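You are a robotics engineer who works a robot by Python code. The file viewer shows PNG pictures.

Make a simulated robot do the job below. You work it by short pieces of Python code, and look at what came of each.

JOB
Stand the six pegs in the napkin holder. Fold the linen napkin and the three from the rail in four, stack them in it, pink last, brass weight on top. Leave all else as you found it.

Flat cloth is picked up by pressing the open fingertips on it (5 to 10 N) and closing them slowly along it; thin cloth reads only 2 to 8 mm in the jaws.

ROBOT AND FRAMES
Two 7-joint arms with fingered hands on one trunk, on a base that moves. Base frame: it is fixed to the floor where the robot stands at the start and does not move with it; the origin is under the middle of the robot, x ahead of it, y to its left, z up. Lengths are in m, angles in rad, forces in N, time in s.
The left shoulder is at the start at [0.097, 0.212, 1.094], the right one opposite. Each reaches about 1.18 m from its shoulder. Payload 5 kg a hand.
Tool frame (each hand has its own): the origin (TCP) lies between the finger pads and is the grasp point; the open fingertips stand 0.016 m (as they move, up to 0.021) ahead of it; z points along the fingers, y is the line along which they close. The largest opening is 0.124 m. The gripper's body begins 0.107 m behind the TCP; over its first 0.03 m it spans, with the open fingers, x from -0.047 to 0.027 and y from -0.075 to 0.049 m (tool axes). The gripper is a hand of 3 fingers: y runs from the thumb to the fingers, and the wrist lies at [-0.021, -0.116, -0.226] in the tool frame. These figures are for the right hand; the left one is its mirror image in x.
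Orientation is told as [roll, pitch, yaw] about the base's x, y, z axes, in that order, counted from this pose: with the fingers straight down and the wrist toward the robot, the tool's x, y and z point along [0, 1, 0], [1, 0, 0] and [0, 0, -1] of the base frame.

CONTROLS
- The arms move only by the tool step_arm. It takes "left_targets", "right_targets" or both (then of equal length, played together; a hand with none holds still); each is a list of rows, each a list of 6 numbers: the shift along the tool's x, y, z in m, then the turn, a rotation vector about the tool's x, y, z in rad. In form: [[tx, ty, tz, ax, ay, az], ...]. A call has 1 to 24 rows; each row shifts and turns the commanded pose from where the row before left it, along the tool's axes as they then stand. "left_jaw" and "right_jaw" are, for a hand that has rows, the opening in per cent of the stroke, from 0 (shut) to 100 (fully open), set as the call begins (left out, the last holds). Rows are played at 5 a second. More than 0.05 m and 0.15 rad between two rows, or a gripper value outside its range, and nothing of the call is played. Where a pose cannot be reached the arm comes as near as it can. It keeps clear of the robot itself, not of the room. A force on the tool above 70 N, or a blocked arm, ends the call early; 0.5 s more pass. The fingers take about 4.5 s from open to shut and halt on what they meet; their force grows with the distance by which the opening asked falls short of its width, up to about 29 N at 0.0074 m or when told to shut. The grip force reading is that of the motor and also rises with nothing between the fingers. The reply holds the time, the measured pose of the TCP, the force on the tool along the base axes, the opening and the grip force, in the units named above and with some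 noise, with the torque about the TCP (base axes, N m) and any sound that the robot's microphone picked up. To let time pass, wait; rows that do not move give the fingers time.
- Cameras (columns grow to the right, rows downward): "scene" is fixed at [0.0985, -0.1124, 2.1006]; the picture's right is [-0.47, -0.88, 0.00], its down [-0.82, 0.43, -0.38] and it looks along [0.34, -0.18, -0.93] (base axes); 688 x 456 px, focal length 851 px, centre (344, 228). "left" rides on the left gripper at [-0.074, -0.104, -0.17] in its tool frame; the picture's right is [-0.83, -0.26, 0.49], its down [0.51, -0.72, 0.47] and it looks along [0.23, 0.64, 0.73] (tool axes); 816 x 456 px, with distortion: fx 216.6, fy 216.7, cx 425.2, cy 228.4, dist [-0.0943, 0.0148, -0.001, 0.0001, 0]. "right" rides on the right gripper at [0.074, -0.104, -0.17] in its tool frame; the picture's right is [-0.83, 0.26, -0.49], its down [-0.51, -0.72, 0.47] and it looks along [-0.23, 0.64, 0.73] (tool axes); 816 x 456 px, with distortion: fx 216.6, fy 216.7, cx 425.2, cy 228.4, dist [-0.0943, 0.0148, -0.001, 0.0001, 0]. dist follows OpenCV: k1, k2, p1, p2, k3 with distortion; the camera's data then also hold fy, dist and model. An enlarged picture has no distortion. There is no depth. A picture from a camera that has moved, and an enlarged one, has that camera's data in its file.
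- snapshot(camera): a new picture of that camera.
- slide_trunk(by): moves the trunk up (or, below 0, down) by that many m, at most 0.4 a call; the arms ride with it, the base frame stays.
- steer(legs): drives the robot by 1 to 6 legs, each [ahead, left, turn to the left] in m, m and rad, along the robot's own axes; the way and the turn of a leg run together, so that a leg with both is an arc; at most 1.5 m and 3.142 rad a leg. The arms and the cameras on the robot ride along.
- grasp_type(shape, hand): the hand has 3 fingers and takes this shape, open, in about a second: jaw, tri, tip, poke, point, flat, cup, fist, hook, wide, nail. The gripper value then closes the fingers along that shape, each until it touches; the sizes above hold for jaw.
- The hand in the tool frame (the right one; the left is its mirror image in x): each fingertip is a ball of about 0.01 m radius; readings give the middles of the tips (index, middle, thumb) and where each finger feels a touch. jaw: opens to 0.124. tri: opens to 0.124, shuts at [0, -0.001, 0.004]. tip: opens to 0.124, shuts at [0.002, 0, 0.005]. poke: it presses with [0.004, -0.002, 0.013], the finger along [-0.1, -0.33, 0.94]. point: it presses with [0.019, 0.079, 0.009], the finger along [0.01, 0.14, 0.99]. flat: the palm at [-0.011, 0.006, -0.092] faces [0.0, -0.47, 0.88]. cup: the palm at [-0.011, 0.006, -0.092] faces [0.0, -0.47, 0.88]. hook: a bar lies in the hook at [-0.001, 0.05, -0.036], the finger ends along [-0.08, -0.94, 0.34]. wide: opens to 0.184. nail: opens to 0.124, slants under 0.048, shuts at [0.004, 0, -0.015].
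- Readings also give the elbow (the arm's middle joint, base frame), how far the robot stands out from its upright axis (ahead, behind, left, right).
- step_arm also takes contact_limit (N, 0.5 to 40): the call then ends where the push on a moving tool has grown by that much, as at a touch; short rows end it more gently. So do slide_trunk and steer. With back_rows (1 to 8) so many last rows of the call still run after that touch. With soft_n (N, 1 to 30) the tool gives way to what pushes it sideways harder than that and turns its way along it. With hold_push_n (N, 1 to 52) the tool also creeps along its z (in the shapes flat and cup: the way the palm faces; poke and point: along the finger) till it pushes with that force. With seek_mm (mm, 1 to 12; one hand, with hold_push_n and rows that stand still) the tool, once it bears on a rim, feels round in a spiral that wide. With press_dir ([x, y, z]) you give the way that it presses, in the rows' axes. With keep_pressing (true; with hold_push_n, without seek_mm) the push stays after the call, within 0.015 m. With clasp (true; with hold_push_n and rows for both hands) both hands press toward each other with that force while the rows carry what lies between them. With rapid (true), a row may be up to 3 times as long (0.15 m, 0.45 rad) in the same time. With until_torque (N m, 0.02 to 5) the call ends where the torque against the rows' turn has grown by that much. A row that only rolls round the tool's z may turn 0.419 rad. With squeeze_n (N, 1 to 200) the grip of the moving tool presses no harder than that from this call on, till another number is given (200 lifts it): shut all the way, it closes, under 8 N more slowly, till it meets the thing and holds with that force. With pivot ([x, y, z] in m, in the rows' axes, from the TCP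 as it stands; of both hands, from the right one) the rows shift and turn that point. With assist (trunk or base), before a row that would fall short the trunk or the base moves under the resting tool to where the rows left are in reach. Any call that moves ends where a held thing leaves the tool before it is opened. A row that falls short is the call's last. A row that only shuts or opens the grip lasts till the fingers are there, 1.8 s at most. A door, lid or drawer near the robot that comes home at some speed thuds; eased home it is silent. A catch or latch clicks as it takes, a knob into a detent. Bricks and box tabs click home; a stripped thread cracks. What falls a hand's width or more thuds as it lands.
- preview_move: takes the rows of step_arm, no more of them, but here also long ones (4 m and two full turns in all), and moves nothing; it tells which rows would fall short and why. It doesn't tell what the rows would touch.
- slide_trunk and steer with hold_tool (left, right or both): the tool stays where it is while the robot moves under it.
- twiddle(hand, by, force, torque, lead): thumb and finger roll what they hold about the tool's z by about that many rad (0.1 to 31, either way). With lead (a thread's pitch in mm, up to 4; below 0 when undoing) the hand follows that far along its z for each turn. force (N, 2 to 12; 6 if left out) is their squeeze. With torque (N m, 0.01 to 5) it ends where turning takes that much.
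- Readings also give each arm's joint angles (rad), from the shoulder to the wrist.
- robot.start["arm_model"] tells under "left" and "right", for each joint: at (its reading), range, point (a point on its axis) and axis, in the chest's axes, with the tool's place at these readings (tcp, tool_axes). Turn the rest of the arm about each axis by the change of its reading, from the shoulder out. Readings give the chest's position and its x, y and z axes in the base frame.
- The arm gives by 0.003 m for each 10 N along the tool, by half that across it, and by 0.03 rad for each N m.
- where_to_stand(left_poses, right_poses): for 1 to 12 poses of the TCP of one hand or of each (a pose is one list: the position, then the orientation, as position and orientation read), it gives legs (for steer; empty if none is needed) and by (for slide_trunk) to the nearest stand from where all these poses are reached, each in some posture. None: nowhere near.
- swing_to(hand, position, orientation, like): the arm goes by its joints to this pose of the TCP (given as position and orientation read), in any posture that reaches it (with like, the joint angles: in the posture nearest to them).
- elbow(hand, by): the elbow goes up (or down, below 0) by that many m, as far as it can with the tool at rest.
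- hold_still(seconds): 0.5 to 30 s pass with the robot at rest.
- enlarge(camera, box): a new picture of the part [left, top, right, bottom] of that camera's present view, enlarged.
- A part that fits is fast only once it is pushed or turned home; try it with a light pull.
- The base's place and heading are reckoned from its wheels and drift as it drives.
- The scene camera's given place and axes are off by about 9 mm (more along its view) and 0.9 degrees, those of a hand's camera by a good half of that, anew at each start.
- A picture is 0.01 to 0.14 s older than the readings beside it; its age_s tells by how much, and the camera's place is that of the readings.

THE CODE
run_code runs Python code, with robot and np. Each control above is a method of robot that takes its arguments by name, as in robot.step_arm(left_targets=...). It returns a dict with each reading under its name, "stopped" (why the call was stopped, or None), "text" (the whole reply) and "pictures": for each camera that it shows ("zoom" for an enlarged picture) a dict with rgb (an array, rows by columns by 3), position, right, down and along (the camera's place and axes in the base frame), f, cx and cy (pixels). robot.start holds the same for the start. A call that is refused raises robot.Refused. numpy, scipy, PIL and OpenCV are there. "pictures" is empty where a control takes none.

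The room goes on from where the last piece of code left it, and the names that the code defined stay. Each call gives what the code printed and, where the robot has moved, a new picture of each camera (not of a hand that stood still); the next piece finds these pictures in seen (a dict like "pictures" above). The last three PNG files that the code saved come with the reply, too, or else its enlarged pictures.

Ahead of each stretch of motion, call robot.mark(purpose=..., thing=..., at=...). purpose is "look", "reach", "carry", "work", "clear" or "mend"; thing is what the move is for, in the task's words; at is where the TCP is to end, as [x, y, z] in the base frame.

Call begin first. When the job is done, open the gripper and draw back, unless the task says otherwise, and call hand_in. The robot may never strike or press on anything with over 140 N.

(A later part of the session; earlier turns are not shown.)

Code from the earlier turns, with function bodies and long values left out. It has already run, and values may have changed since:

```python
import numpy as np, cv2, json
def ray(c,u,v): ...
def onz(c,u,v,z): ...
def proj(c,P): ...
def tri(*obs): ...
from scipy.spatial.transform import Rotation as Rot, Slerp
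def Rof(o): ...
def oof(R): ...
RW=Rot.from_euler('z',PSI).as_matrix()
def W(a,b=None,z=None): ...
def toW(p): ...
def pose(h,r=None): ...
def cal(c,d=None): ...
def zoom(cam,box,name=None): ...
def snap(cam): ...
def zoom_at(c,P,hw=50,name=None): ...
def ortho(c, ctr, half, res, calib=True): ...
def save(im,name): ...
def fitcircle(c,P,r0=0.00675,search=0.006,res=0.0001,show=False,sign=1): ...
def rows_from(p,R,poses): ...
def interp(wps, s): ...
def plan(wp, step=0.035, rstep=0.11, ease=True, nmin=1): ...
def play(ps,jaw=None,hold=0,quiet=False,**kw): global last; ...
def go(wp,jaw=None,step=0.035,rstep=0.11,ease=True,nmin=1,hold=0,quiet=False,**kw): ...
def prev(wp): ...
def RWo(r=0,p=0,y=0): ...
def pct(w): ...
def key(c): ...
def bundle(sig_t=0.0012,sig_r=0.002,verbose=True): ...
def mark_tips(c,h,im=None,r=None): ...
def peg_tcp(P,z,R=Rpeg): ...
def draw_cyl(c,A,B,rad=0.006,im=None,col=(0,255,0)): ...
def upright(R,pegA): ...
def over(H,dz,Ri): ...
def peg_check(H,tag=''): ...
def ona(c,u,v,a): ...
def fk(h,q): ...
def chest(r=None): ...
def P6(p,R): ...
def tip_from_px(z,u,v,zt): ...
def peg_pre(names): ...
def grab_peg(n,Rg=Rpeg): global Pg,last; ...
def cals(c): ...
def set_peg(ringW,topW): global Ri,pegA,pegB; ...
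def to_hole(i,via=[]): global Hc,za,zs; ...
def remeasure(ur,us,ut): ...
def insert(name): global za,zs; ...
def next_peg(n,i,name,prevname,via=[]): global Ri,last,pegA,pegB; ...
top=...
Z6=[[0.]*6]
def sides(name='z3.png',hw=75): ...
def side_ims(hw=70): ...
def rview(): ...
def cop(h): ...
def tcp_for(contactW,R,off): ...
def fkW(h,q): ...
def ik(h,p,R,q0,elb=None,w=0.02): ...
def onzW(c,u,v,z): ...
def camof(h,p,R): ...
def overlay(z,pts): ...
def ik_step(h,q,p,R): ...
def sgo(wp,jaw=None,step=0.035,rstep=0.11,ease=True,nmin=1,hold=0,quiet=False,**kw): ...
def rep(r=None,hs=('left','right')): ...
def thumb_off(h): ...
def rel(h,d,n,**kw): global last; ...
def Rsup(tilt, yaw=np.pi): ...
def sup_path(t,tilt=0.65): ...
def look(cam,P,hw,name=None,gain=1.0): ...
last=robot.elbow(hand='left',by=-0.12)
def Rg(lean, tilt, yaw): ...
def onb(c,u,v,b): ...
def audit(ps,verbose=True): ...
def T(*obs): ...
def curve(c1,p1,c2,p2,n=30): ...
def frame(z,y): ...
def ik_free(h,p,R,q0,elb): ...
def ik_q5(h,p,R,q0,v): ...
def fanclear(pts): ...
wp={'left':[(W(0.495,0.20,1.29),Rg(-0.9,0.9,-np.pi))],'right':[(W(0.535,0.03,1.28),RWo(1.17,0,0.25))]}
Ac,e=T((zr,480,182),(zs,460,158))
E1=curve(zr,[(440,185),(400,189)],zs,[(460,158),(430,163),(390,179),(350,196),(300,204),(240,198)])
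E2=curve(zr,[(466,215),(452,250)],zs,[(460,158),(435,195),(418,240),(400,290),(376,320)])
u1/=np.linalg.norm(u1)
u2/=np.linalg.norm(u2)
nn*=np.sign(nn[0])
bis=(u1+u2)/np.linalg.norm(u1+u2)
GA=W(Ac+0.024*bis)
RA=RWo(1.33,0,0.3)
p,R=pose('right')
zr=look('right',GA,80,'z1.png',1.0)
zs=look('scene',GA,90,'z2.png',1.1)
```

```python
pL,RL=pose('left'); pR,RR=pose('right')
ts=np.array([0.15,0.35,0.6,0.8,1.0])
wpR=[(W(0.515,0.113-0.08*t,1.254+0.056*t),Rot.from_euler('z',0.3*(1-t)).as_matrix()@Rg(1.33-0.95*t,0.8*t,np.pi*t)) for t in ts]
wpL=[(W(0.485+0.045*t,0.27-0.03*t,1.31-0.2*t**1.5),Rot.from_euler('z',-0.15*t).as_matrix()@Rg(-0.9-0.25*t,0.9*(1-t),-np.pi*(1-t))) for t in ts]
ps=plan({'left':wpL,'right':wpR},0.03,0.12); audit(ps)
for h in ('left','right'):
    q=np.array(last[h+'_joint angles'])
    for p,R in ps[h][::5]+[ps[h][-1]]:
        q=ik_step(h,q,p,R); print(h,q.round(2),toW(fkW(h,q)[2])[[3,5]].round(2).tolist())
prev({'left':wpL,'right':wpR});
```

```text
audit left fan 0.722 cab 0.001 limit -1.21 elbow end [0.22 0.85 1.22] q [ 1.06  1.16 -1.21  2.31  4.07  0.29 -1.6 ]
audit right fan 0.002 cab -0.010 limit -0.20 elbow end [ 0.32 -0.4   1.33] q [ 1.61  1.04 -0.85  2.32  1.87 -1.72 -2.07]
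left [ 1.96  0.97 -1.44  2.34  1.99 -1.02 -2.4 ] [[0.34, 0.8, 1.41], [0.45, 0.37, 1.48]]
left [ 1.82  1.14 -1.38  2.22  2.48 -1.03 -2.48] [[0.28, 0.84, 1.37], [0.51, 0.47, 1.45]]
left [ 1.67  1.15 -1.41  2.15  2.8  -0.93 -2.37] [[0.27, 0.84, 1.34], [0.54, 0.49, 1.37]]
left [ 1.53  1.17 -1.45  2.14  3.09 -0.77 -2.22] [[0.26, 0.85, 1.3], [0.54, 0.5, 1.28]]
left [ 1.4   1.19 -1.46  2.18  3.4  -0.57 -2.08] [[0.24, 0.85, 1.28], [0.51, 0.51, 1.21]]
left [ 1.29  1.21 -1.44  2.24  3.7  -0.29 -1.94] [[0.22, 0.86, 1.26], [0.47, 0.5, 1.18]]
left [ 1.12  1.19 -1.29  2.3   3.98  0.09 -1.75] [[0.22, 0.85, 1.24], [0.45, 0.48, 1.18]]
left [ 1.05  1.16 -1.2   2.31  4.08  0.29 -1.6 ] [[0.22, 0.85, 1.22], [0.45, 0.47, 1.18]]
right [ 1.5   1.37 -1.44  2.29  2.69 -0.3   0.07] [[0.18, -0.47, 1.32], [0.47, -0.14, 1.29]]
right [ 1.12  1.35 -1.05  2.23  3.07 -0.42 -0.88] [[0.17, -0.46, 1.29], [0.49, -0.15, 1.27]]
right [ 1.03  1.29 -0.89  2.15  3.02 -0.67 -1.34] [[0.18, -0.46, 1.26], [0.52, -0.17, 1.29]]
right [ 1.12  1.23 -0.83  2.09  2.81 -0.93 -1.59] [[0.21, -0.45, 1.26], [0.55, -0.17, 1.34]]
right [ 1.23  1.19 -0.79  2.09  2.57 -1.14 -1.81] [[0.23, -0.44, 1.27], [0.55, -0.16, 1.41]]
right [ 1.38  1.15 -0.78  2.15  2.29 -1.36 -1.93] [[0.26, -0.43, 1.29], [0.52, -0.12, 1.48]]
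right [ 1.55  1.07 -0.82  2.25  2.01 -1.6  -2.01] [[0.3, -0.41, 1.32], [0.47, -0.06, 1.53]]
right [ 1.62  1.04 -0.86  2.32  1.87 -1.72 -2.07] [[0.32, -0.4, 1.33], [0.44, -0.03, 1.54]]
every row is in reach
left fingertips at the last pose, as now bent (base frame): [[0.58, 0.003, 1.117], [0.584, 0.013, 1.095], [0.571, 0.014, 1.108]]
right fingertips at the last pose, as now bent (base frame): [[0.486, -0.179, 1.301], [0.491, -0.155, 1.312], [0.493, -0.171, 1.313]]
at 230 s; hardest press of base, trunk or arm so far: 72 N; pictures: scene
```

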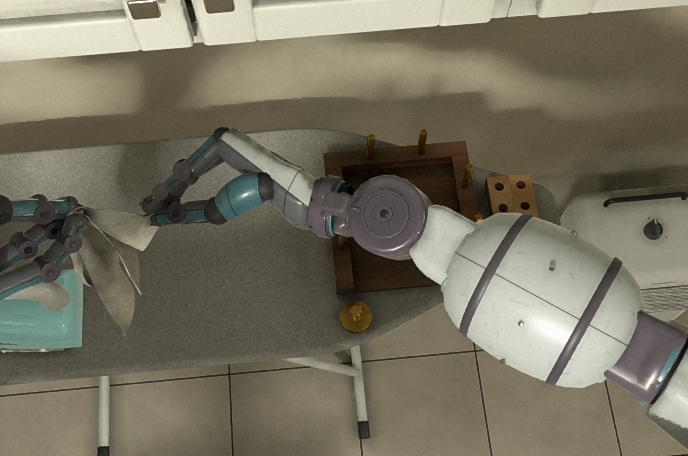

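```python
def jway(h,p,R,qg,elb,n=8,q0=None,p0=None,lin=1.0):
    q0=np.array(last[h+'_joint angles']) if q0 is None else q0
    qt=ik_free(h,p,R,np.array(qg,float),elb); p0=fkW(h,q0)[0]; pt=fkW(h,qt)[0]; w=[]
    for t in np.linspace(0,1,n+1)[1:]:
        a,B,_=fkW(h,q0+(qt-q0)*t); w.append((a*(1-lin)+lin*(p0+(pt-p0)*t),B))
    w[-1]=(np.array(p),R); print(h,'q target',qt.round(2))
    return w
def trace(ps,k=5):
    for h in ps:
        q=np.array(last[h+'_joint angles'])
        for i,(p,R) in enumerate(ps[h]):
            q=ik_step(h,q,p,R)
            if i%k==0 or i==len(ps[h])-1: print(h[0],toW(p).round(2),q.round(2),toW(fkW(h,q)[2])[[3,5]].round(2).tolist())
wpR=jway('right',W(0.50,0.05,1.31),Rg(0.35,0.9,np.pi),[2.0,1.0,-1.4,2.3,1.9,-1.3,-2.2],1.42)
wpL=jway('left',W(0.52,0.25,1.12),Rg(-1.1,0.0,0),[1.05,1.16,-1.2,2.31,0.94,-0.29,1.54],1.22,lin=0.5)
ps=plan({'left':wpL,'right':wpR},0.03,0.12); audit(ps); trace(ps)
```

```text
right q target [ 2.02  1.12 -1.29  2.42  1.85 -1.48 -2.03]
left q target [ 0.99  1.2  -1.13  2.43  0.5  -0.47  1.98]
audit left fan 0.679 cab 0.054 limit 0.08 elbow end [0.2  0.85 1.22] q [ 0.96  1.19 -1.11  2.43  0.52 -0.47  1.96]
audit right fan 0.073 cab -0.002 limit 0.10 elbow end [ 0.3  -0.41  1.39] q [ 1.87  1.09 -1.13  2.42  1.83 -1.56 -2.01]
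l [0.5  0.2  1.29] [ 1.98  0.95 -1.46  2.36  1.92 -1.   -2.33] [[0.35, 0.79, 1.42], [0.44, 0.36, 1.48]]
l [0.51 0.22 1.26] [ 1.98  0.98 -1.54  2.4   1.75 -0.85 -1.68] [[0.34, 0.8, 1.42], [0.44, 0.37, 1.44]]
l [0.52 0.23 1.22] [ 1.96  1.01 -1.6   2.42  1.54 -0.74 -1.01] [[0.33, 0.81, 1.4], [0.44, 0.38, 1.41]]
l [0.52 0.24 1.19] [ 1.86  1.04 -1.59  2.43  1.3  -0.68 -0.35] [[0.32, 0.82, 1.38], [0.44, 0.39, 1.38]]
l [0.52 0.24 1.17] [ 1.7   1.09 -1.53  2.43  1.08 -0.63  0.3 ] [[0.3, 0.83, 1.34], [0.44, 0.41, 1.34]]
l [0.52 0.24 1.15] [ 1.48  1.15 -1.41  2.43  0.86 -0.58  0.93] [[0.27, 0.84, 1.29], [0.43, 0.43, 1.29]]
l [0.52 0.25 1.13] [ 1.19  1.18 -1.25  2.43  0.65 -0.52  1.54] [[0.23, 0.85, 1.25], [0.42, 0.45, 1.24]]
l [0.52 0.25 1.12] [ 0.96  1.19 -1.11  2.43  0.52 -0.47  1.96] [[0.2, 0.85, 1.22], [0.4, 0.46, 1.2]]
r [0.51 0.11 1.25] [ 1.55  1.37 -1.48  2.28  2.63 -0.33  0.14] [[0.18, -0.46, 1.33], [0.48, -0.14, 1.29]]
r [0.51 0.1  1.26] [ 1.56  1.31 -1.37  2.19  2.57 -0.59 -0.21] [[0.21, -0.46, 1.33], [0.52, -0.14, 1.34]]
r [0.51 0.09 1.27] [ 1.61  1.25 -1.29  2.14  2.47 -0.81 -0.52] [[0.24, -0.45, 1.33], [0.54, -0.13, 1.39]]
r [0.51 0.09 1.28] [ 1.67  1.19 -1.23  2.14  2.35 -1.   -0.83] [[0.26, -0.43, 1.34], [0.54, -0.1, 1.44]]
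r [0.51 0.08 1.29] [ 1.73  1.15 -1.18  2.18  2.23 -1.16 -1.14] [[0.28, -0.43, 1.36], [0.52, -0.08, 1.49]]
r [0.5  0.07 1.29] [ 1.78  1.12 -1.15  2.25  2.09 -1.31 -1.45] [[0.29, -0.42, 1.37], [0.48, -0.05, 1.52]]
r [0.5  0.06 1.3 ] [ 1.83  1.1  -1.13  2.35  1.94 -1.46 -1.78] [[0.3, -0.42, 1.38], [0.43, -0.02, 1.54]]
r [0.5  0.05 1.31] [ 1.87  1.09 -1.13  2.42  1.83 -1.56 -2.01] [[0.3, -0.41, 1.39], [0.4, -0.01, 1.54]]
at 230 s; hardest press of base, trunk or arm so far: 72 N; pictures: none, as the robot has not moved
```

```python
wpR=[(p+W(-0.045*np.sin(np.pi*min(1,(i+1)/8))**0.8,0,0),R) for i,(p,R) in enumerate(wpR)]
wpR[-1]=(W(0.50,0.05,1.31),wpR[-1][1])
wpL=[(p+W(0,0.03*np.sin(np.pi*(i+1)/8),0),R) for i,(p,R) in enumerate(wpL)]
ps=plan({'left':wpL,'right':wpR},0.03,0.12)
if audit(ps):
    robot.mark(purpose='clear',thing='linen napkin, left hand lets go',at=list(pose('left')[0]))
    p,R=pose('left')
    go({'left':[(p-0.02*R[:,2],R)]},jaw={'left':pct(0.035)},nmin=5,ease=False); rep(hs=['right'])
    robot.mark(purpose='reach',thing='linen napkin, second corner',at=list(W(0.52,0.13,1.06)))
    sgo({'left':wpL,'right':wpR},step=0.03,rstep=0.12,hold=5)
    zl=look('left',W(0.52,0.06,1.12),200,'z1.png',1.2); zs=look('scene',W(0.51,0.07,1.12),150,'z2.png',1.2); zr=look('right',W(0.52,0.06,1.1),150,'z3.png',1.2)
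```

```text
audit left fan 0.702 cab 0.054 limit 0.08 elbow end [0.2  0.85 1.22] q [ 1.01  1.2  -1.15  2.43  0.49 -0.46  1.99]
audit right fan 0.074 cab 0.038 limit 0.10 elbow end [ 0.3  -0.41  1.39] q [ 1.87  1.09 -1.13  2.42  1.83 -1.56 -2.01]
l W [0.4855 0.2147 1.2981] rpy [ 0.895  0.897 -3.14 ] F [-0.1  0.3  0. ] Tb -0.05 open 0.0359 g 0.0 elb [0.33 0.8  1.42] t 231.0
r W [0.5135 0.1129 1.2541] rpy [ 1.328 -0.005  0.305] F [-0.5 -0.3  0.2] Tb -0.02 open 0.0 g 28.9 elb [ 0.18 -0.47  1.33] t 231.0
audit left fan 0.702 cab 0.064 limit 0.08 elbow end [0.2  0.85 1.22] q [ 1.    1.2  -1.15  2.43  0.5  -0.46  1.99]
audit right fan 0.074 cab 0.038 limit 0.10 elbow end [ 0.3  -0.41  1.39] q [ 1.87  1.09 -1.13  2.42  1.83 -1.56 -2.01]
l W [0.5205 0.2505 1.1198] rpy [-1.098 -0.005 -0.003] F [ 0.   0.2 -0.2] Tb -0.05 open 0.0359 g 0.2 elb [0.2  0.85 1.22] t 240.1
r W [0.5003 0.0504 1.3103] rpy [-0.349  0.899 -3.138] F [ 0.  -0.1 -0.5] Tb 0.01 open 0.0 g 28.3 elb [ 0.3  -0.41  1.39] t 240.1
at 242 s; hardest press of base, trunk or arm so far: 72 N; pictures: scene, right, left, z1.png, z2.png, z3.png
```

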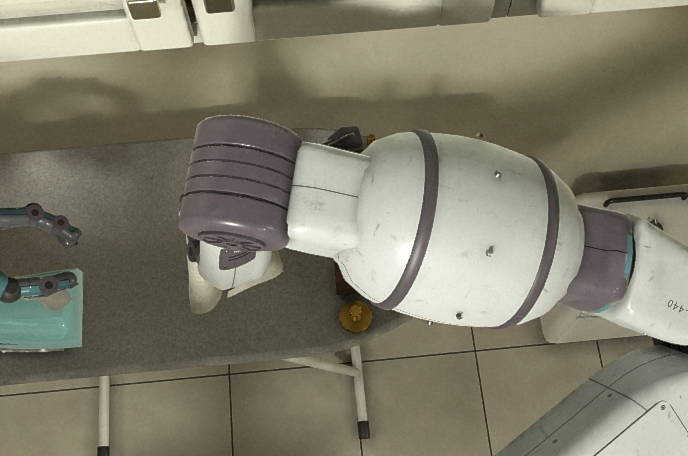

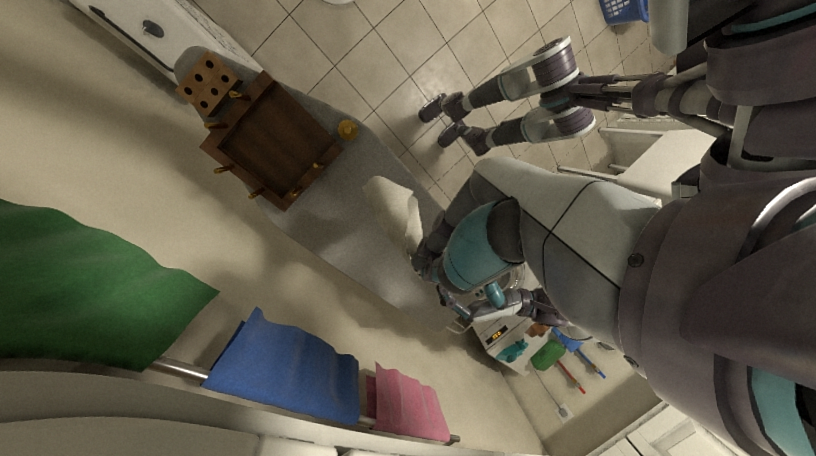

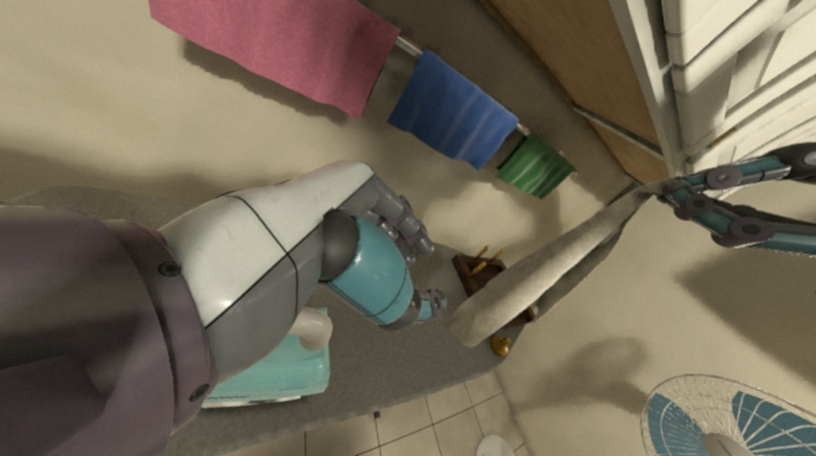

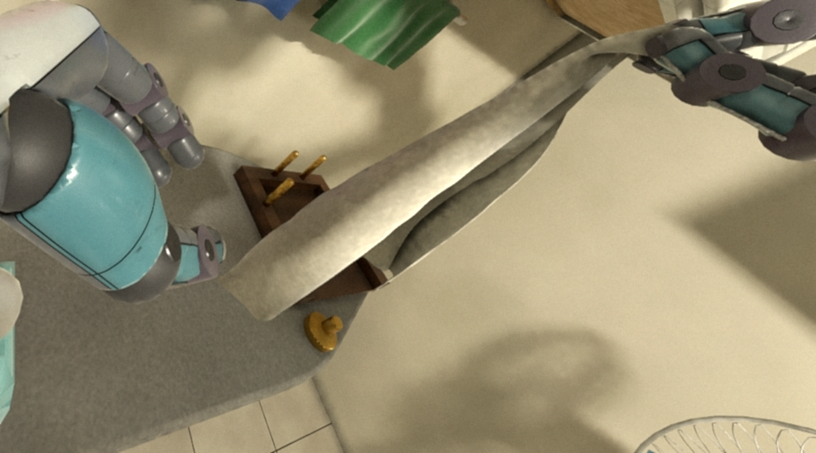

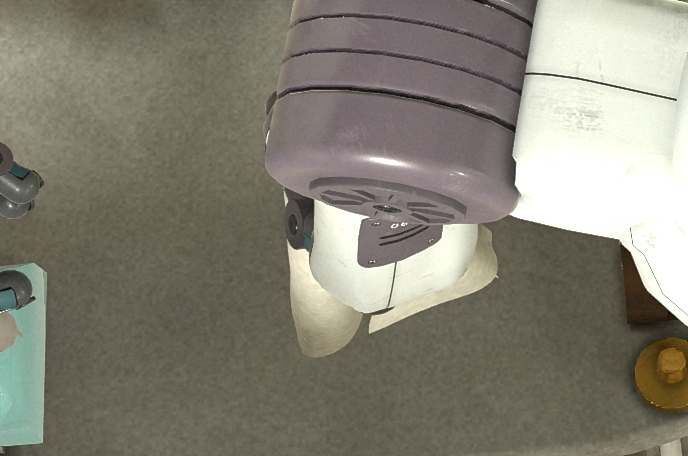

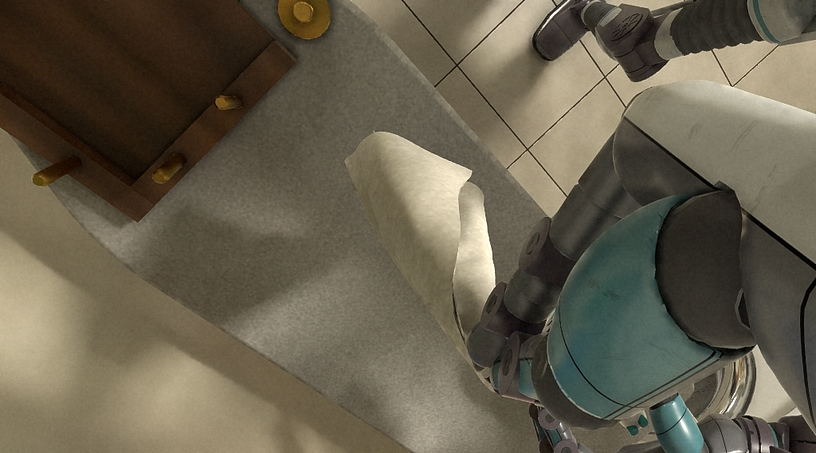

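```python
import inspect
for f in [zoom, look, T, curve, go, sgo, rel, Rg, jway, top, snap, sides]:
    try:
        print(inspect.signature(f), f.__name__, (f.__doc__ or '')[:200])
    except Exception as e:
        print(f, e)
print(toW(pose('right')[0]), toW(pose('left')[0]))
s=snap('scene'); l=snap('left'); r=snap('right')
save(s['rgb'],'z1.png'); save(l['rgb'],'z2.png'); save(r['rgb'],'z3.png')
```

```text
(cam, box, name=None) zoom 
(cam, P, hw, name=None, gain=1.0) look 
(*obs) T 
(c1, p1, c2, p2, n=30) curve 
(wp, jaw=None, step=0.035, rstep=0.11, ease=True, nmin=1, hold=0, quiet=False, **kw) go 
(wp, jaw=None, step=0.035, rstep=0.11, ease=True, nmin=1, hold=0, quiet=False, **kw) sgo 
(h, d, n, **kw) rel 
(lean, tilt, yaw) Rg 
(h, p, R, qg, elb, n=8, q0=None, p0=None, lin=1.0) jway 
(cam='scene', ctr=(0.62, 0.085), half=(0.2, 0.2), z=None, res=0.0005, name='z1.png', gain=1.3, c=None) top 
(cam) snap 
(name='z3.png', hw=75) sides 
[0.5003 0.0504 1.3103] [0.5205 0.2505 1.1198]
at 242 s; hardest press of base, trunk or arm so far: 72 N; pictures: z1.png, z2.png, z3.png
```

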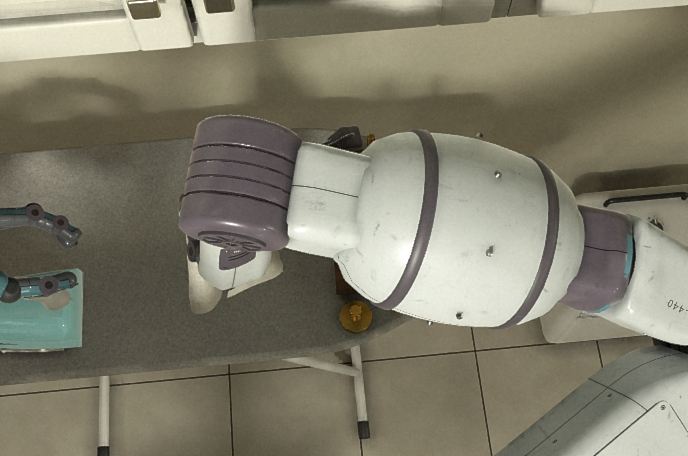

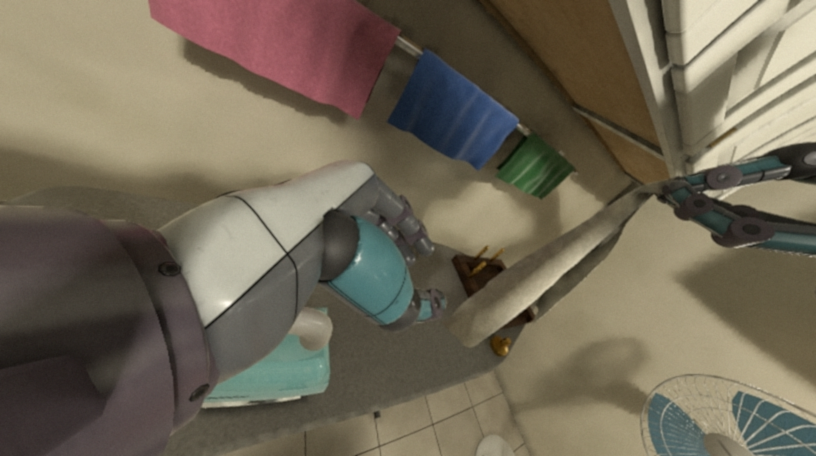

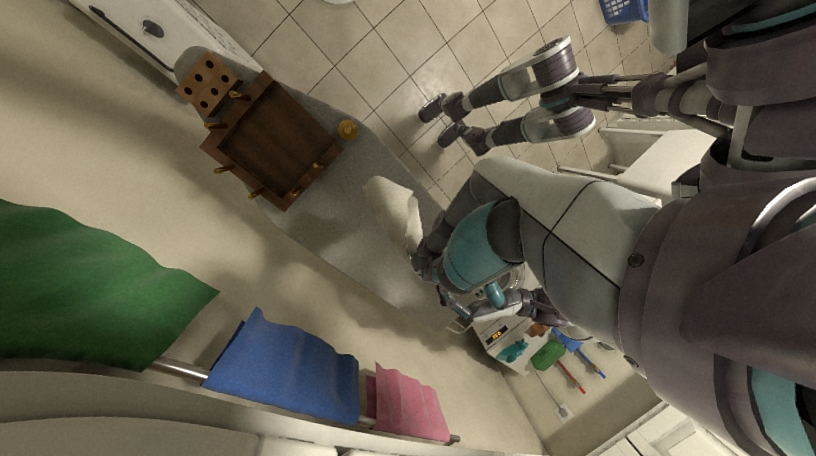

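```python
zl=zoom('left',[430,170,690,370],'z1.png')
zs=zoom('scene',[170,220,310,330],'z2.png')
zr=zoom('right',[340,160,470,290],'z3.png')
print(zl['rgb'].shape,zs['rgb'].shape,zr['rgb'].shape)
print(toW(zl['position']),toW(zs['position']),toW(zr['position']))
```

```text
(453, 816, 3) (456, 688, 3) (453, 816, 3)
[0.4164 0.3697 1.2612] [ 0.1347 -0.0648  2.1006] [ 0.4598 -0.0778  1.4756]
at 242 s; hardest press of base, trunk or arm so far: 72 N; pictures: z1.png, z2.png, z3.png
```

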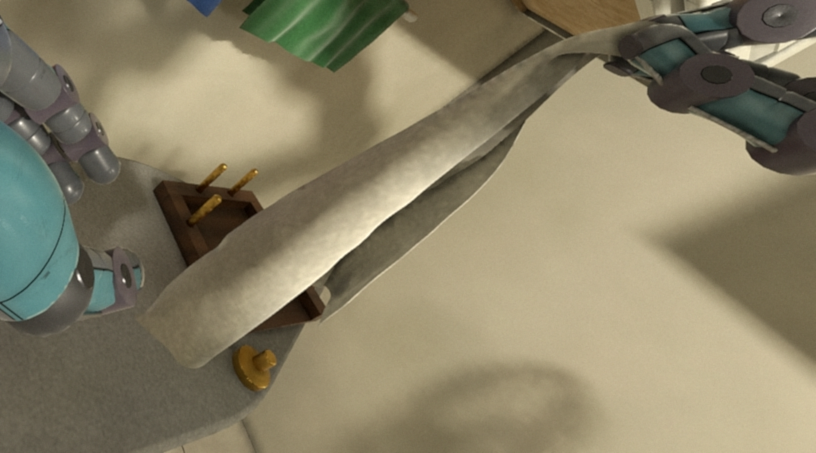

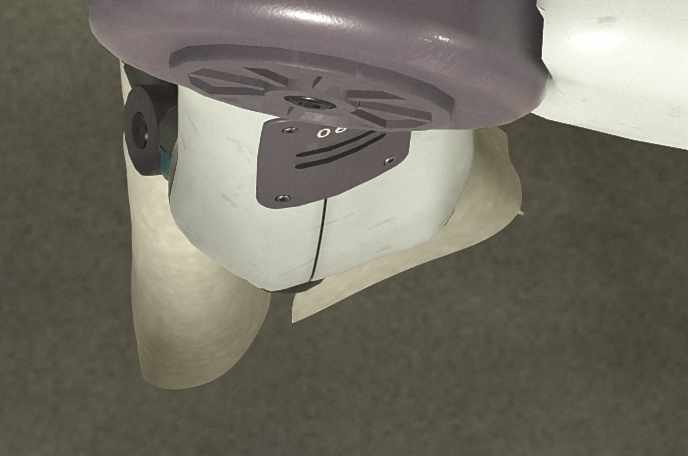

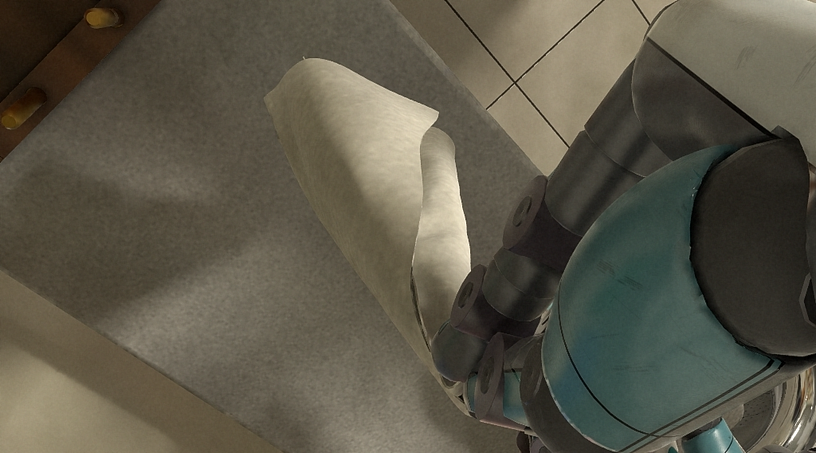

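```python
print('B', T((zs,292,322),(zr,438,113)), T((zs,292,322),(zl,322,321)), T((zr,438,113),(zl,322,321)))
print('tip', T((zs,522,213),(zr,303,57)))
print('lobe', T((zs,165,388),(zl,192,367)))
def show(c,name,box,sc=3,gain=1.2):
    from PIL import Image
    im=Image.fromarray(np.clip(c['rgb'].astype(float)*gain,0,255).astype(np.uint8)).crop(box)
    im=im.resize((im.width*sc,im.height*sc),Image.LANCZOS); im.save(name)
zl2=zoom('left',[440,260,560,360],'z1.png')
zl3=zoom('left',[540,170,680,300],'z2.png')
```

```text
B (array([0.4624, 0.0574, 1.0878]), [0.0002, 0.0002]) (array([0.4654, 0.0573, 1.0878]), [0.0029, 0.0029]) (array([0.4653, 0.0576, 1.089 ]), [0.0027, 0.0027])
tip (array([ 0.4965, -0.0115,  1.0732]), [0.0004, 0.0004])
lobe (array([0.4721, 0.1084, 1.0029]), [0.0009, 0.0009])
at 242 s; hardest press of base, trunk or arm so far: 72 N; pictures: z1.png, z2.png
```

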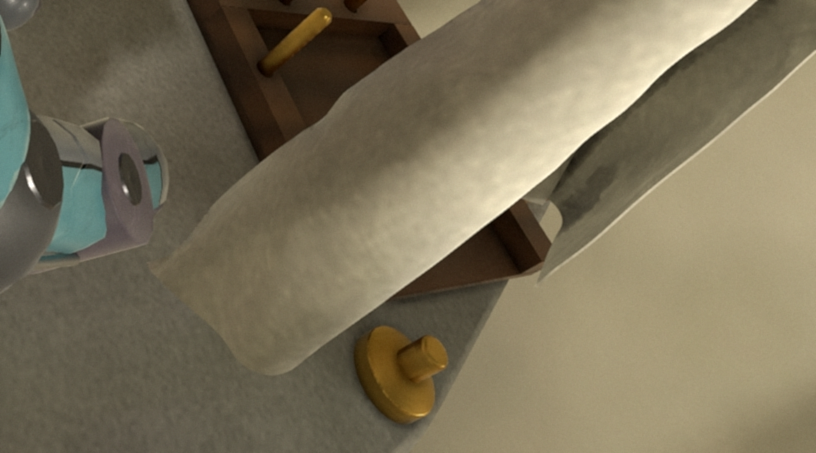

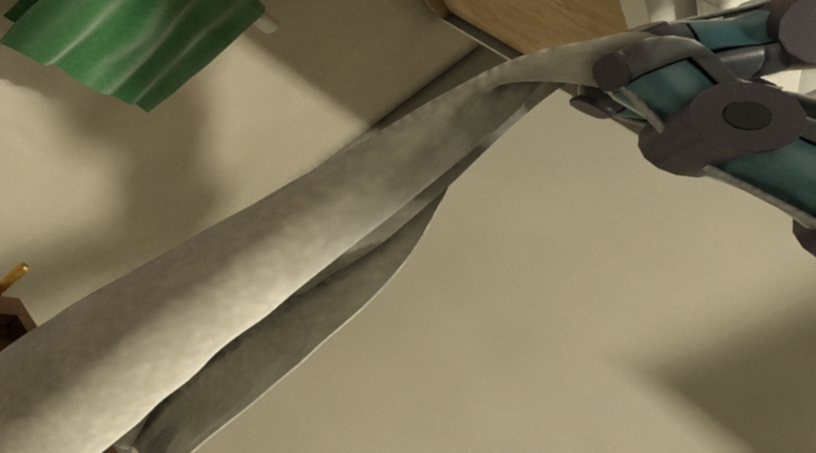

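```python
np.set_printoptions(precision=3,suppress=True,linewidth=160)
# far hem from B (scene vs right)
hs=[(292,322),(330,303),(380,279),(430,258),(480,240),(505,228),(520,208),(520,180)]
hr=[(438,113),(410,101),(380,85),(350,68),(325,59),(305,59),(285,72),(265,98)]
c=curve(zs,hs,zr,hr); print(c)
# hem AB (left vs right)
el=[(322,321),(360,293),(400,260),(440,226),(480,188),(505,158),(522,122),(560,88),(595,57)]
er=[(438,113),(430,128),(421,145),(421,175),(421,205),(416,235),(412,265),(414,295),(422,335),(440,380)]
c=curve(zl,el,zr,er); print(c)
def axes(R):
    return np.array([toW(R[:,i])-toW(np.zeros(3)) for i in range(3)])
print(axes(Rg(0.35,0.9,np.pi))); print(axes(Rg(-1.1,0,0))); print(axes(Rg(-1.57,0,0.45))); print(axes(Rg(-0.2,0.5,0)))
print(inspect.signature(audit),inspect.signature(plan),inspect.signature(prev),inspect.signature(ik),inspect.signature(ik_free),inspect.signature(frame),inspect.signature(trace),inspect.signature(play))
```

```text
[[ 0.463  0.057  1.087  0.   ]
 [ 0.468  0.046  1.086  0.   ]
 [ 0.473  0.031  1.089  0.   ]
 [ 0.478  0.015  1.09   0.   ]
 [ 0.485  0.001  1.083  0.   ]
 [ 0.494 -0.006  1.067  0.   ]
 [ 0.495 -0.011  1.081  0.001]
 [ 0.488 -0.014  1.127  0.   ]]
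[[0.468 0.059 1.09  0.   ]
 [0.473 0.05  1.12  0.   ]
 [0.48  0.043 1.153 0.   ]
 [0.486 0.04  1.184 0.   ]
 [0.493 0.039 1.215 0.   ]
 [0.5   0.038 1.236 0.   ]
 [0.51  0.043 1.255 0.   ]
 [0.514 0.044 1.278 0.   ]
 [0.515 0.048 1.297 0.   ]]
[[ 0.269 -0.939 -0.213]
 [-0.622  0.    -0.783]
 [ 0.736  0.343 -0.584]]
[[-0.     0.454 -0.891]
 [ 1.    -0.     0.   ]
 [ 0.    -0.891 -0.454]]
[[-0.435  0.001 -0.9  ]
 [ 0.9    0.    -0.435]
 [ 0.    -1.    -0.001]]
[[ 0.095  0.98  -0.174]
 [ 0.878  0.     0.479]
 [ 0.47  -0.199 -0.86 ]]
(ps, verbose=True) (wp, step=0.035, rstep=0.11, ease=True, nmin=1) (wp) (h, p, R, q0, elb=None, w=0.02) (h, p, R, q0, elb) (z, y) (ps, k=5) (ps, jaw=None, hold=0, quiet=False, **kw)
at 242 s; hardest press of base, trunk or arm so far: 72 N; pictures: none, as the robot has not moved
```

```python
yw=0.55
zf=np.array([np.sin(yw),-np.cos(yw),0.0]); yf=np.array([np.cos(yw),np.sin(yw),0.0])
RB=frame(zf,yf); print(axes(RB))
PB=np.array([0.481,0.035,1.110])
pre=PB-0.06*zf
wp={'left':[(W(*(PB-0.11*zf+np.array([0.02,0.02,0]))),RB),(W(*pre),RB)]}
ps=plan(wp); audit(ps); print(prev(wp))
wp2={'left':[(W(*pre),RB),(W(*PB),RB)]}
audit(plan(wp2))
```

```text
[[ 0.     0.    -1.   ]
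 [ 0.853  0.523  0.   ]
 [ 0.523 -0.853  0.   ]]
audit left fan 0.593 cab 0.211 limit -0.04 elbow end [0.05 0.57 0.9 ] q [ 0.17  0.39 -0.97  2.45 -0.86 -0.86  2.44]
left hand would fall short: row 1, 2 (row 1: joint 4 at its end (1 is at the shoulder); short by 0.091 m and 0.524 rad; another posture of the arm reaches the last pose; with assist the robot looks for a place from which the rows are in reach)
left fingertips at the last pose, as now bent (base frame): [[0.474, -0.098, 1.12], [0.475, -0.098, 1.095], [0.419, -0.105, 1.111]]
{'stopped': None, 'text': 'left hand would fall short: row 1, 2 (row 1: joint 4 at its end (1 is at the shoulder); short by 0.091 m and 0.524 rad; another posture of the arm reaches the last pose; with assist the robot looks for a place from which the rows are in reach)\nleft fingertips at the last pose, as now bent (base frame): [[0.474, -0.098, 1.12], [0.475, -0.098, 1.095], [0.419, -0.105, 1.111]]', 'left hand would fall short': 'row 1, 2 (row 1: joint 4 at its end (1 is at the shoulder); short by 0.091 m and 0.524 rad; another posture of the arm reaches the last pose; with assist the robot looks for a place from which the rows are in reach)', 'left fingertips at the last pose, as now bent (base frame)': [[0.474, -0.098, 1.12], [0.475, -0.098, 1.095], [0.419, -0.105, 1.111]], 'pictures': {}}
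audit left fan 0.547 cab 0.211 limit -0.02 elbow end [0.09 0.52 0.89] q [ 0.27  0.28 -1.01  2.34 -0.85 -0.9   2.42]
at 242 s; hardest press of base, trunk or arm so far: 72 N; pictures: scene
```

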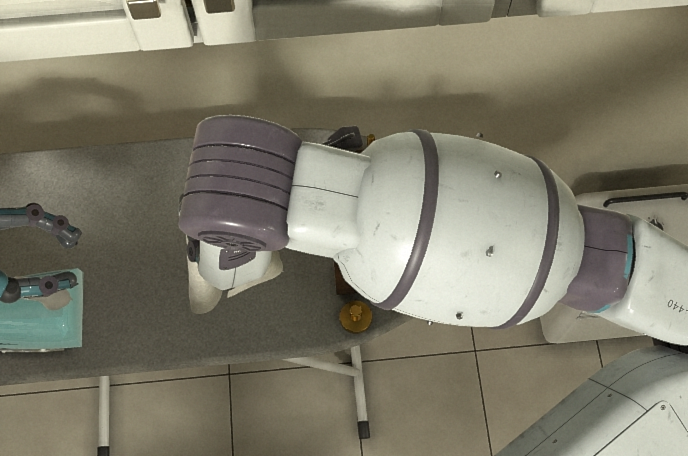

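```python
print(toW(pose('right')[0]), toW(pose('left')[0]))
def RBf(yw,up):
    zf=np.array([np.sin(yw)*np.cos(up),-np.cos(yw)*np.cos(up),np.sin(up)]); yf=np.array([np.cos(yw),np.sin(yw),0.0])
    return frame(zf,yf),zf
RB,zf=RBf(0.55,0.2)
PB=np.array([0.481,0.035,1.110])
pre=PB-0.065*zf
R1,_=RBf(0.2,0.1)
wp={'left':[(W(0.455,0.15,1.085),R1),(W(*pre),RB)]}
ps=plan(wp); audit(ps); r=prev(wp)
audit(plan({'left':wp['left']+[(W(*PB),RB)]}))
```

```text
[0.5  0.05 1.31] [0.52 0.25 1.12]
audit left fan 0.592 cab 0.213 limit 0.07 elbow end [-0.13  0.43  0.91] q [-0.23  0.07 -0.62  2.34 -0.86 -0.24  2.3 ]
every row is in reach
left fingertips at the last pose, as now bent (base frame): [[0.473, -0.093, 1.108], [0.475, -0.098, 1.083], [0.418, -0.101, 1.099]]
audit left fan 0.543 cab 0.213 limit 0.07 elbow end [-0.08  0.38  0.9 ] q [-0.12 -0.02 -0.69  2.25 -0.87 -0.31  2.26]
at 242 s; hardest press of base, trunk or arm so far: 72 N; pictures: scene
```

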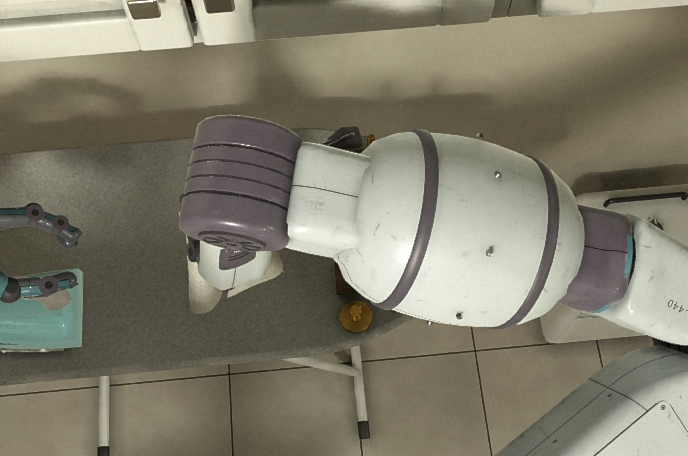

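```python
from scipy.spatial.transform import Rotation as Rot
def Rz(t): return Rot.from_rotvec([0,0,t]).as_matrix()
pr,Rr=pose('right')
for dth,pR in [(-0.35,(0.53,0.03,1.31)),(-0.45,(0.54,0.03,1.30))]:
    pR=np.array(pR)
    def mapP(p): return pR+Rz(dth)@(np.array(p)-toW(pr))
    RBn,zf=RBf(0.55+dth,0.05)
    PBn=mapP(PB); pre=PBn-0.08*zf
    wp={'right':[(W(*pR),Rz(dth)@Rr)],'left':[(W(*pre),RBn)]}
    print(dth,PBn,pre); audit(plan(wp))
    audit(plan({'left':[(W(*pre),RBn),(W(*PBn),RBn)]}))
```

```text
-0.35 [0.507 0.022 1.11 ] [0.491 0.101 1.106]
audit right fan 0.153 cab 0.114 limit 0.10 elbow end [ 0.32 -0.4   1.4 ] q [ 1.9   1.04 -1.18  2.38  1.71 -1.61 -1.67]
audit left fan 0.661 cab 0.209 limit 0.08 elbow end [0.11 0.66 0.94] q [ 0.31  0.57 -0.81  2.36 -0.33 -0.46  2.36]
audit left fan 0.592 cab 0.209 limit 0.08 elbow end [0.15 0.58 0.92] q [ 0.4   0.4  -0.91  2.26 -0.36 -0.55  2.3 ]
-0.45 [0.516 0.025 1.1  ] [0.508 0.104 1.096]
audit right fan 0.153 cab 0.107 limit 0.10 elbow end [ 0.33 -0.39  1.4 ] q [ 1.9   1.01 -1.21  2.37  1.65 -1.62 -1.57]
audit left fan 0.674 cab 0.208 limit 0.09 elbow end [0.14 0.68 0.96] q [ 0.39  0.63 -0.82  2.29 -0.16 -0.34  2.3 ]
audit left fan 0.607 cab 0.208 limit 0.09 elbow end [0.17 0.6  0.93] q [ 0.46  0.45 -0.91  2.22 -0.2  -0.44  2.25]
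at 242 s; hardest press of base, trunk or arm so far: 72 N; pictures: none, as the robot has not moved
```

```python
dth=-0.4; pR=np.array([0.535,0.03,1.305])
RBn,zf=RBf(0.55+dth,0.05)
PBn=pR+Rz(dth)@(PB-toW(pr)); pre=PBn-0.085*zf
robot.mark(purpose='reach',thing='linen napkin, second corner',at=list(W(*PBn)))
wp={'right':[(W(*pR),Rz(dth)@Rr)],'left':[(W(*pre),RBn)]}
sgo(wp,jaw={'left':pct(0.032)},nmin=12,hold=3)
print(PBn)
zl=look('left',PBn,70,'z1.png',1.2); zs=look('scene',PBn,60,'z2.png',1.2); zr=look('right',PBn,45,'z3.png',1.2)
```

```text
audit right fan 0.152 cab 0.112 limit 0.10 elbow end [ 0.32 -0.4   1.4 ] q [ 1.9   1.03 -1.2   2.38  1.68 -1.62 -1.62]
audit left fan 0.672 cab 0.205 limit 0.09 elbow end [0.12 0.67 0.95] q [ 0.33  0.61 -0.79  2.33 -0.23 -0.39  2.31]
r W [0.535 0.03  1.305] rpy [-0.349  0.897  2.745] F [ 0.2  0.1 -0.1] Tb 0.04 open 0.0 g 28.6 elb [ 0.32 -0.4   1.4 ] t 244.6
l W [0.498 0.107 1.101] rpy [-1.621  0.     0.144] F [-0.   0.1  0.1] Tb -0.02 open 0.0311 g 0.0 elb [0.12 0.67 0.96] t 244.6
[0.511 0.023 1.105]
at 246 s; hardest press of base, trunk or arm so far: 72 N; pictures: scene, right, left, z1.png, z2.png, z3.png
```

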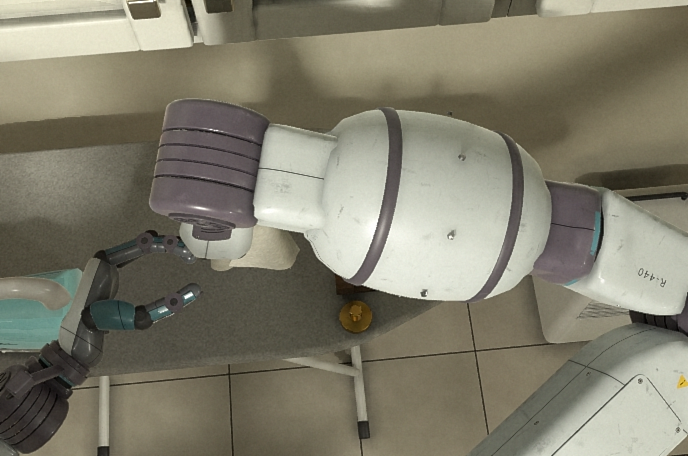

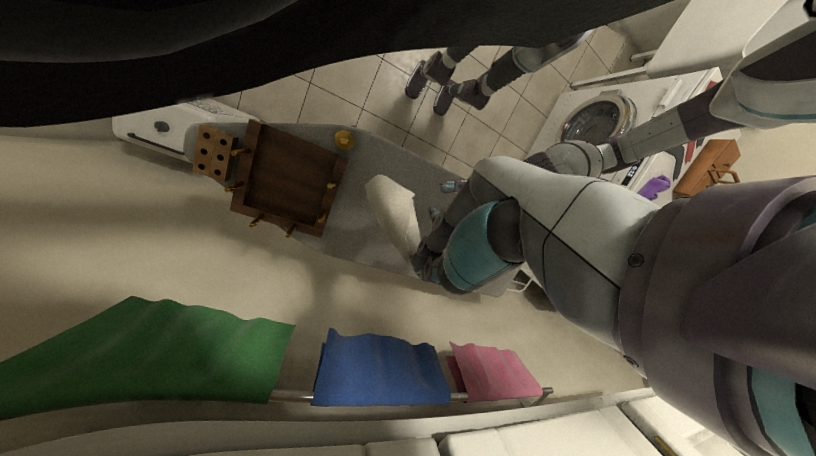

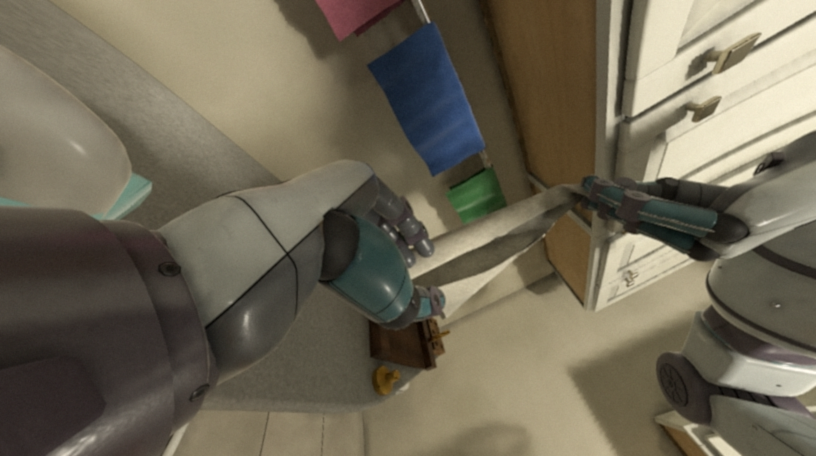

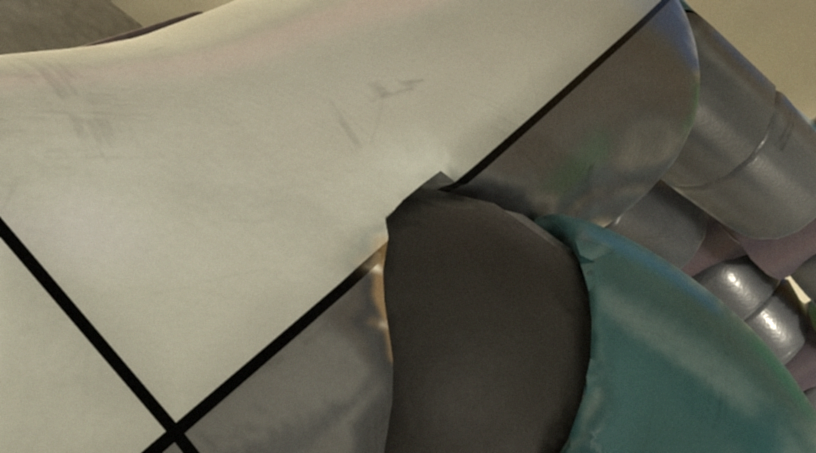

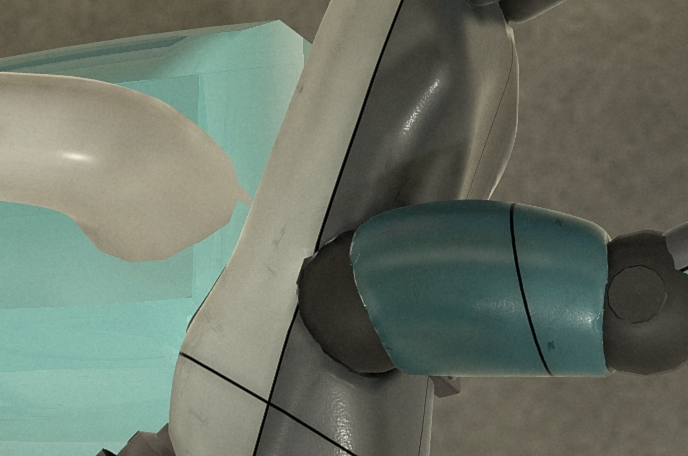

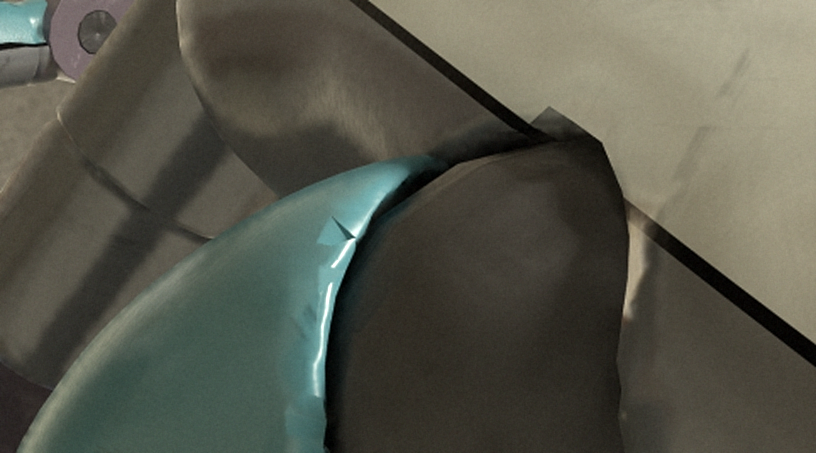

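```python
zl=zoom('left',[380,210,530,340],'z1.png'); zs=zoom('scene',[165,215,305,315],'z2.png'); zr=zoom('right',[355,160,475,270],'z3.png')
print([np.round(toW(t),3) for t in last['left']['fingertips']] if 'left' in last and isinstance(last['left'],dict) and 'fingertips' in last['left'] else list(last.keys()))
```

```text
['stopped', 'text', 'clock', 'left_position', 'left_orientation', 'left_contact_force', 'left_mean force', 'left_ft_torque', 'left_opening', 'left_gripper_force', 'left_shape', 'left_fingertips', 'left_joint angles', 'left_elbow', 'right_position', 'right_orientation', 'right_contact_force', 'right_mean force', 'right_ft_torque', 'right_opening', 'right_gripper_force', 'right_shape', 'right_fingertips', 'right_joint angles', 'right_elbow', "left joints allow a turn about the tool's z of", "right joints allow a turn about the tool's z of", 'trunk travel left (down, up)', 'robot x, y, heading', 'stands out', 'chest position', 'chest axes', 'hardest press of base, trunk or arm so far', 'stops so far', 'pictures']
at 247 s; hardest press of base, trunk or arm so far: 72 N; pictures: z1.png, z2.png, z3.png
```

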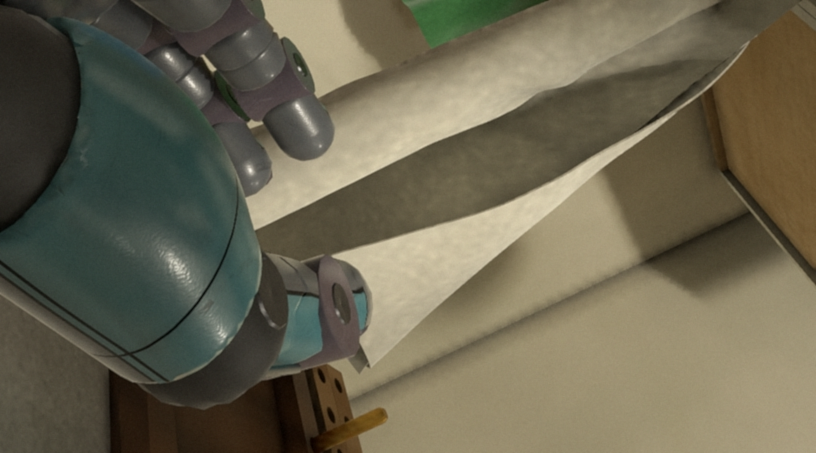

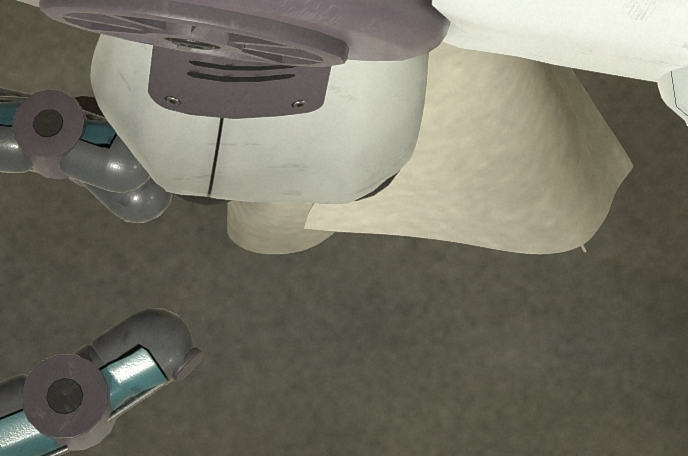

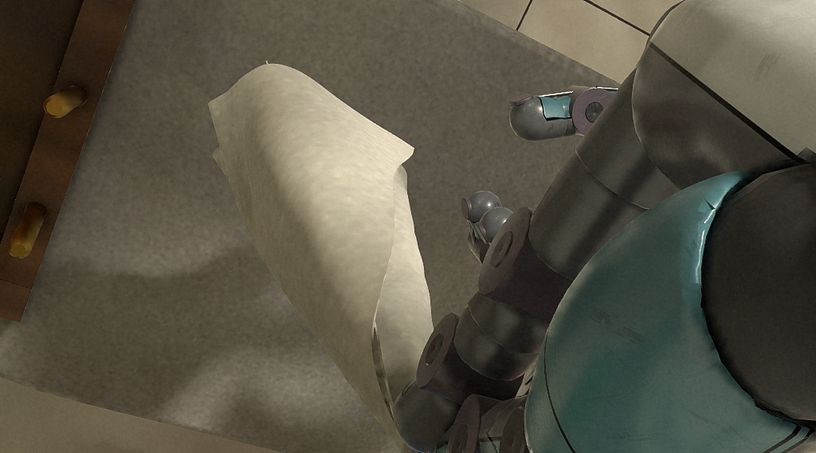

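```python
print('B',T((zs,304,229),(zr,414,150)))
print('thumb',T((zs,155,345),(zr,531,118)),'mid',T((zs,136,190),(zr,483,206)),'idx',T((zs,113,160),(zr,495,223)))
print([np.round(toW(np.array(t)),4) for t in last['left_fingertips']])
print(curve(zs,[(304,229),(360,233),(420,237),(480,246),(540,253)],zr,[(414,150),(380,128),(340,100),(300,73),(270,64),(250,70)]))
print(curve(zl,[(330,256),(400,237),(480,213),(560,178),(640,131)],zr,[(414,150),(400,166),(393,190),(391,230),(386,270),(376,320),(373,350),(385,400)]))
```

```text
B (array([0.506, 0.058, 1.086]), [0.0009, 0.0009])
thumb (array([0.468, 0.096, 1.107]), [0.0001, 0.0001]) mid (array([0.518, 0.102, 1.092]), [0.0008, 0.0008]) idx (array([0.521, 0.106, 1.106]), [0.0013, 0.0013])
[array([-0.019,  0.02 ,  0.005]), array([0.004, 0.03 , 0.003]), array([ 0.01 , -0.025,  0.003])]
[[ 0.507  0.058  1.082  0.   ]
 [ 0.505  0.043  1.082  0.   ]
 [ 0.502  0.027  1.083  0.   ]
 [ 0.499  0.01   1.079  0.   ]
 [ 0.499 -0.006  1.07   0.   ]]
[[0.512 0.057 1.089 0.   ]
 [0.512 0.048 1.113 0.   ]
 [0.512 0.04  1.141 0.   ]
 [0.515 0.032 1.171 0.   ]
 [0.522 0.027 1.203 0.   ]]
at 247 s; hardest press of base, trunk or arm so far: 72 N; pictures: none, as the robot has not moved
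```

```python
RB2,zf=RBf(0.05,0.05)
PB2=np.array([0.512,0.031,1.106])
robot.mark(purpose='reach',thing='linen napkin, second corner',at=list(W(*PB2)))
go({'left':[(W(0.511,0.075,1.104),RB2),(W(*PB2),RB2)]},nmin=7)
r=robot.step_arm(left_targets=[Z6]*5,left_jaw=0); last=r
rep()
print(r['left_opening'],r['left_gripper_force'],r['stopped'])
zl=zoom('left',[380,210,530,340],'z1.png'); zs=zoom('scene',[165,215,305,315],'z2.png'); zr=zoom('right',[355,160,475,270],'z3.png')
```

```text
l W [0.513 0.031 1.106] rpy [-1.623 -0.002  0.052] F [-0.1  0.4  0. ] Tb -0.03 open 0.0311 g 0.1 elb [0.19 0.63 0.95] t 248.3
Traceback (most recent call last):
  File "code84", line 5, in <module>
    r=robot.step_arm(left_targets=[Z6]*5,left_jaw=0); last=r
Refused: a row must be a list of 6 entries
at 249 s; hardest press of base, trunk or arm so far: 72 N; pictures: scene, left
```

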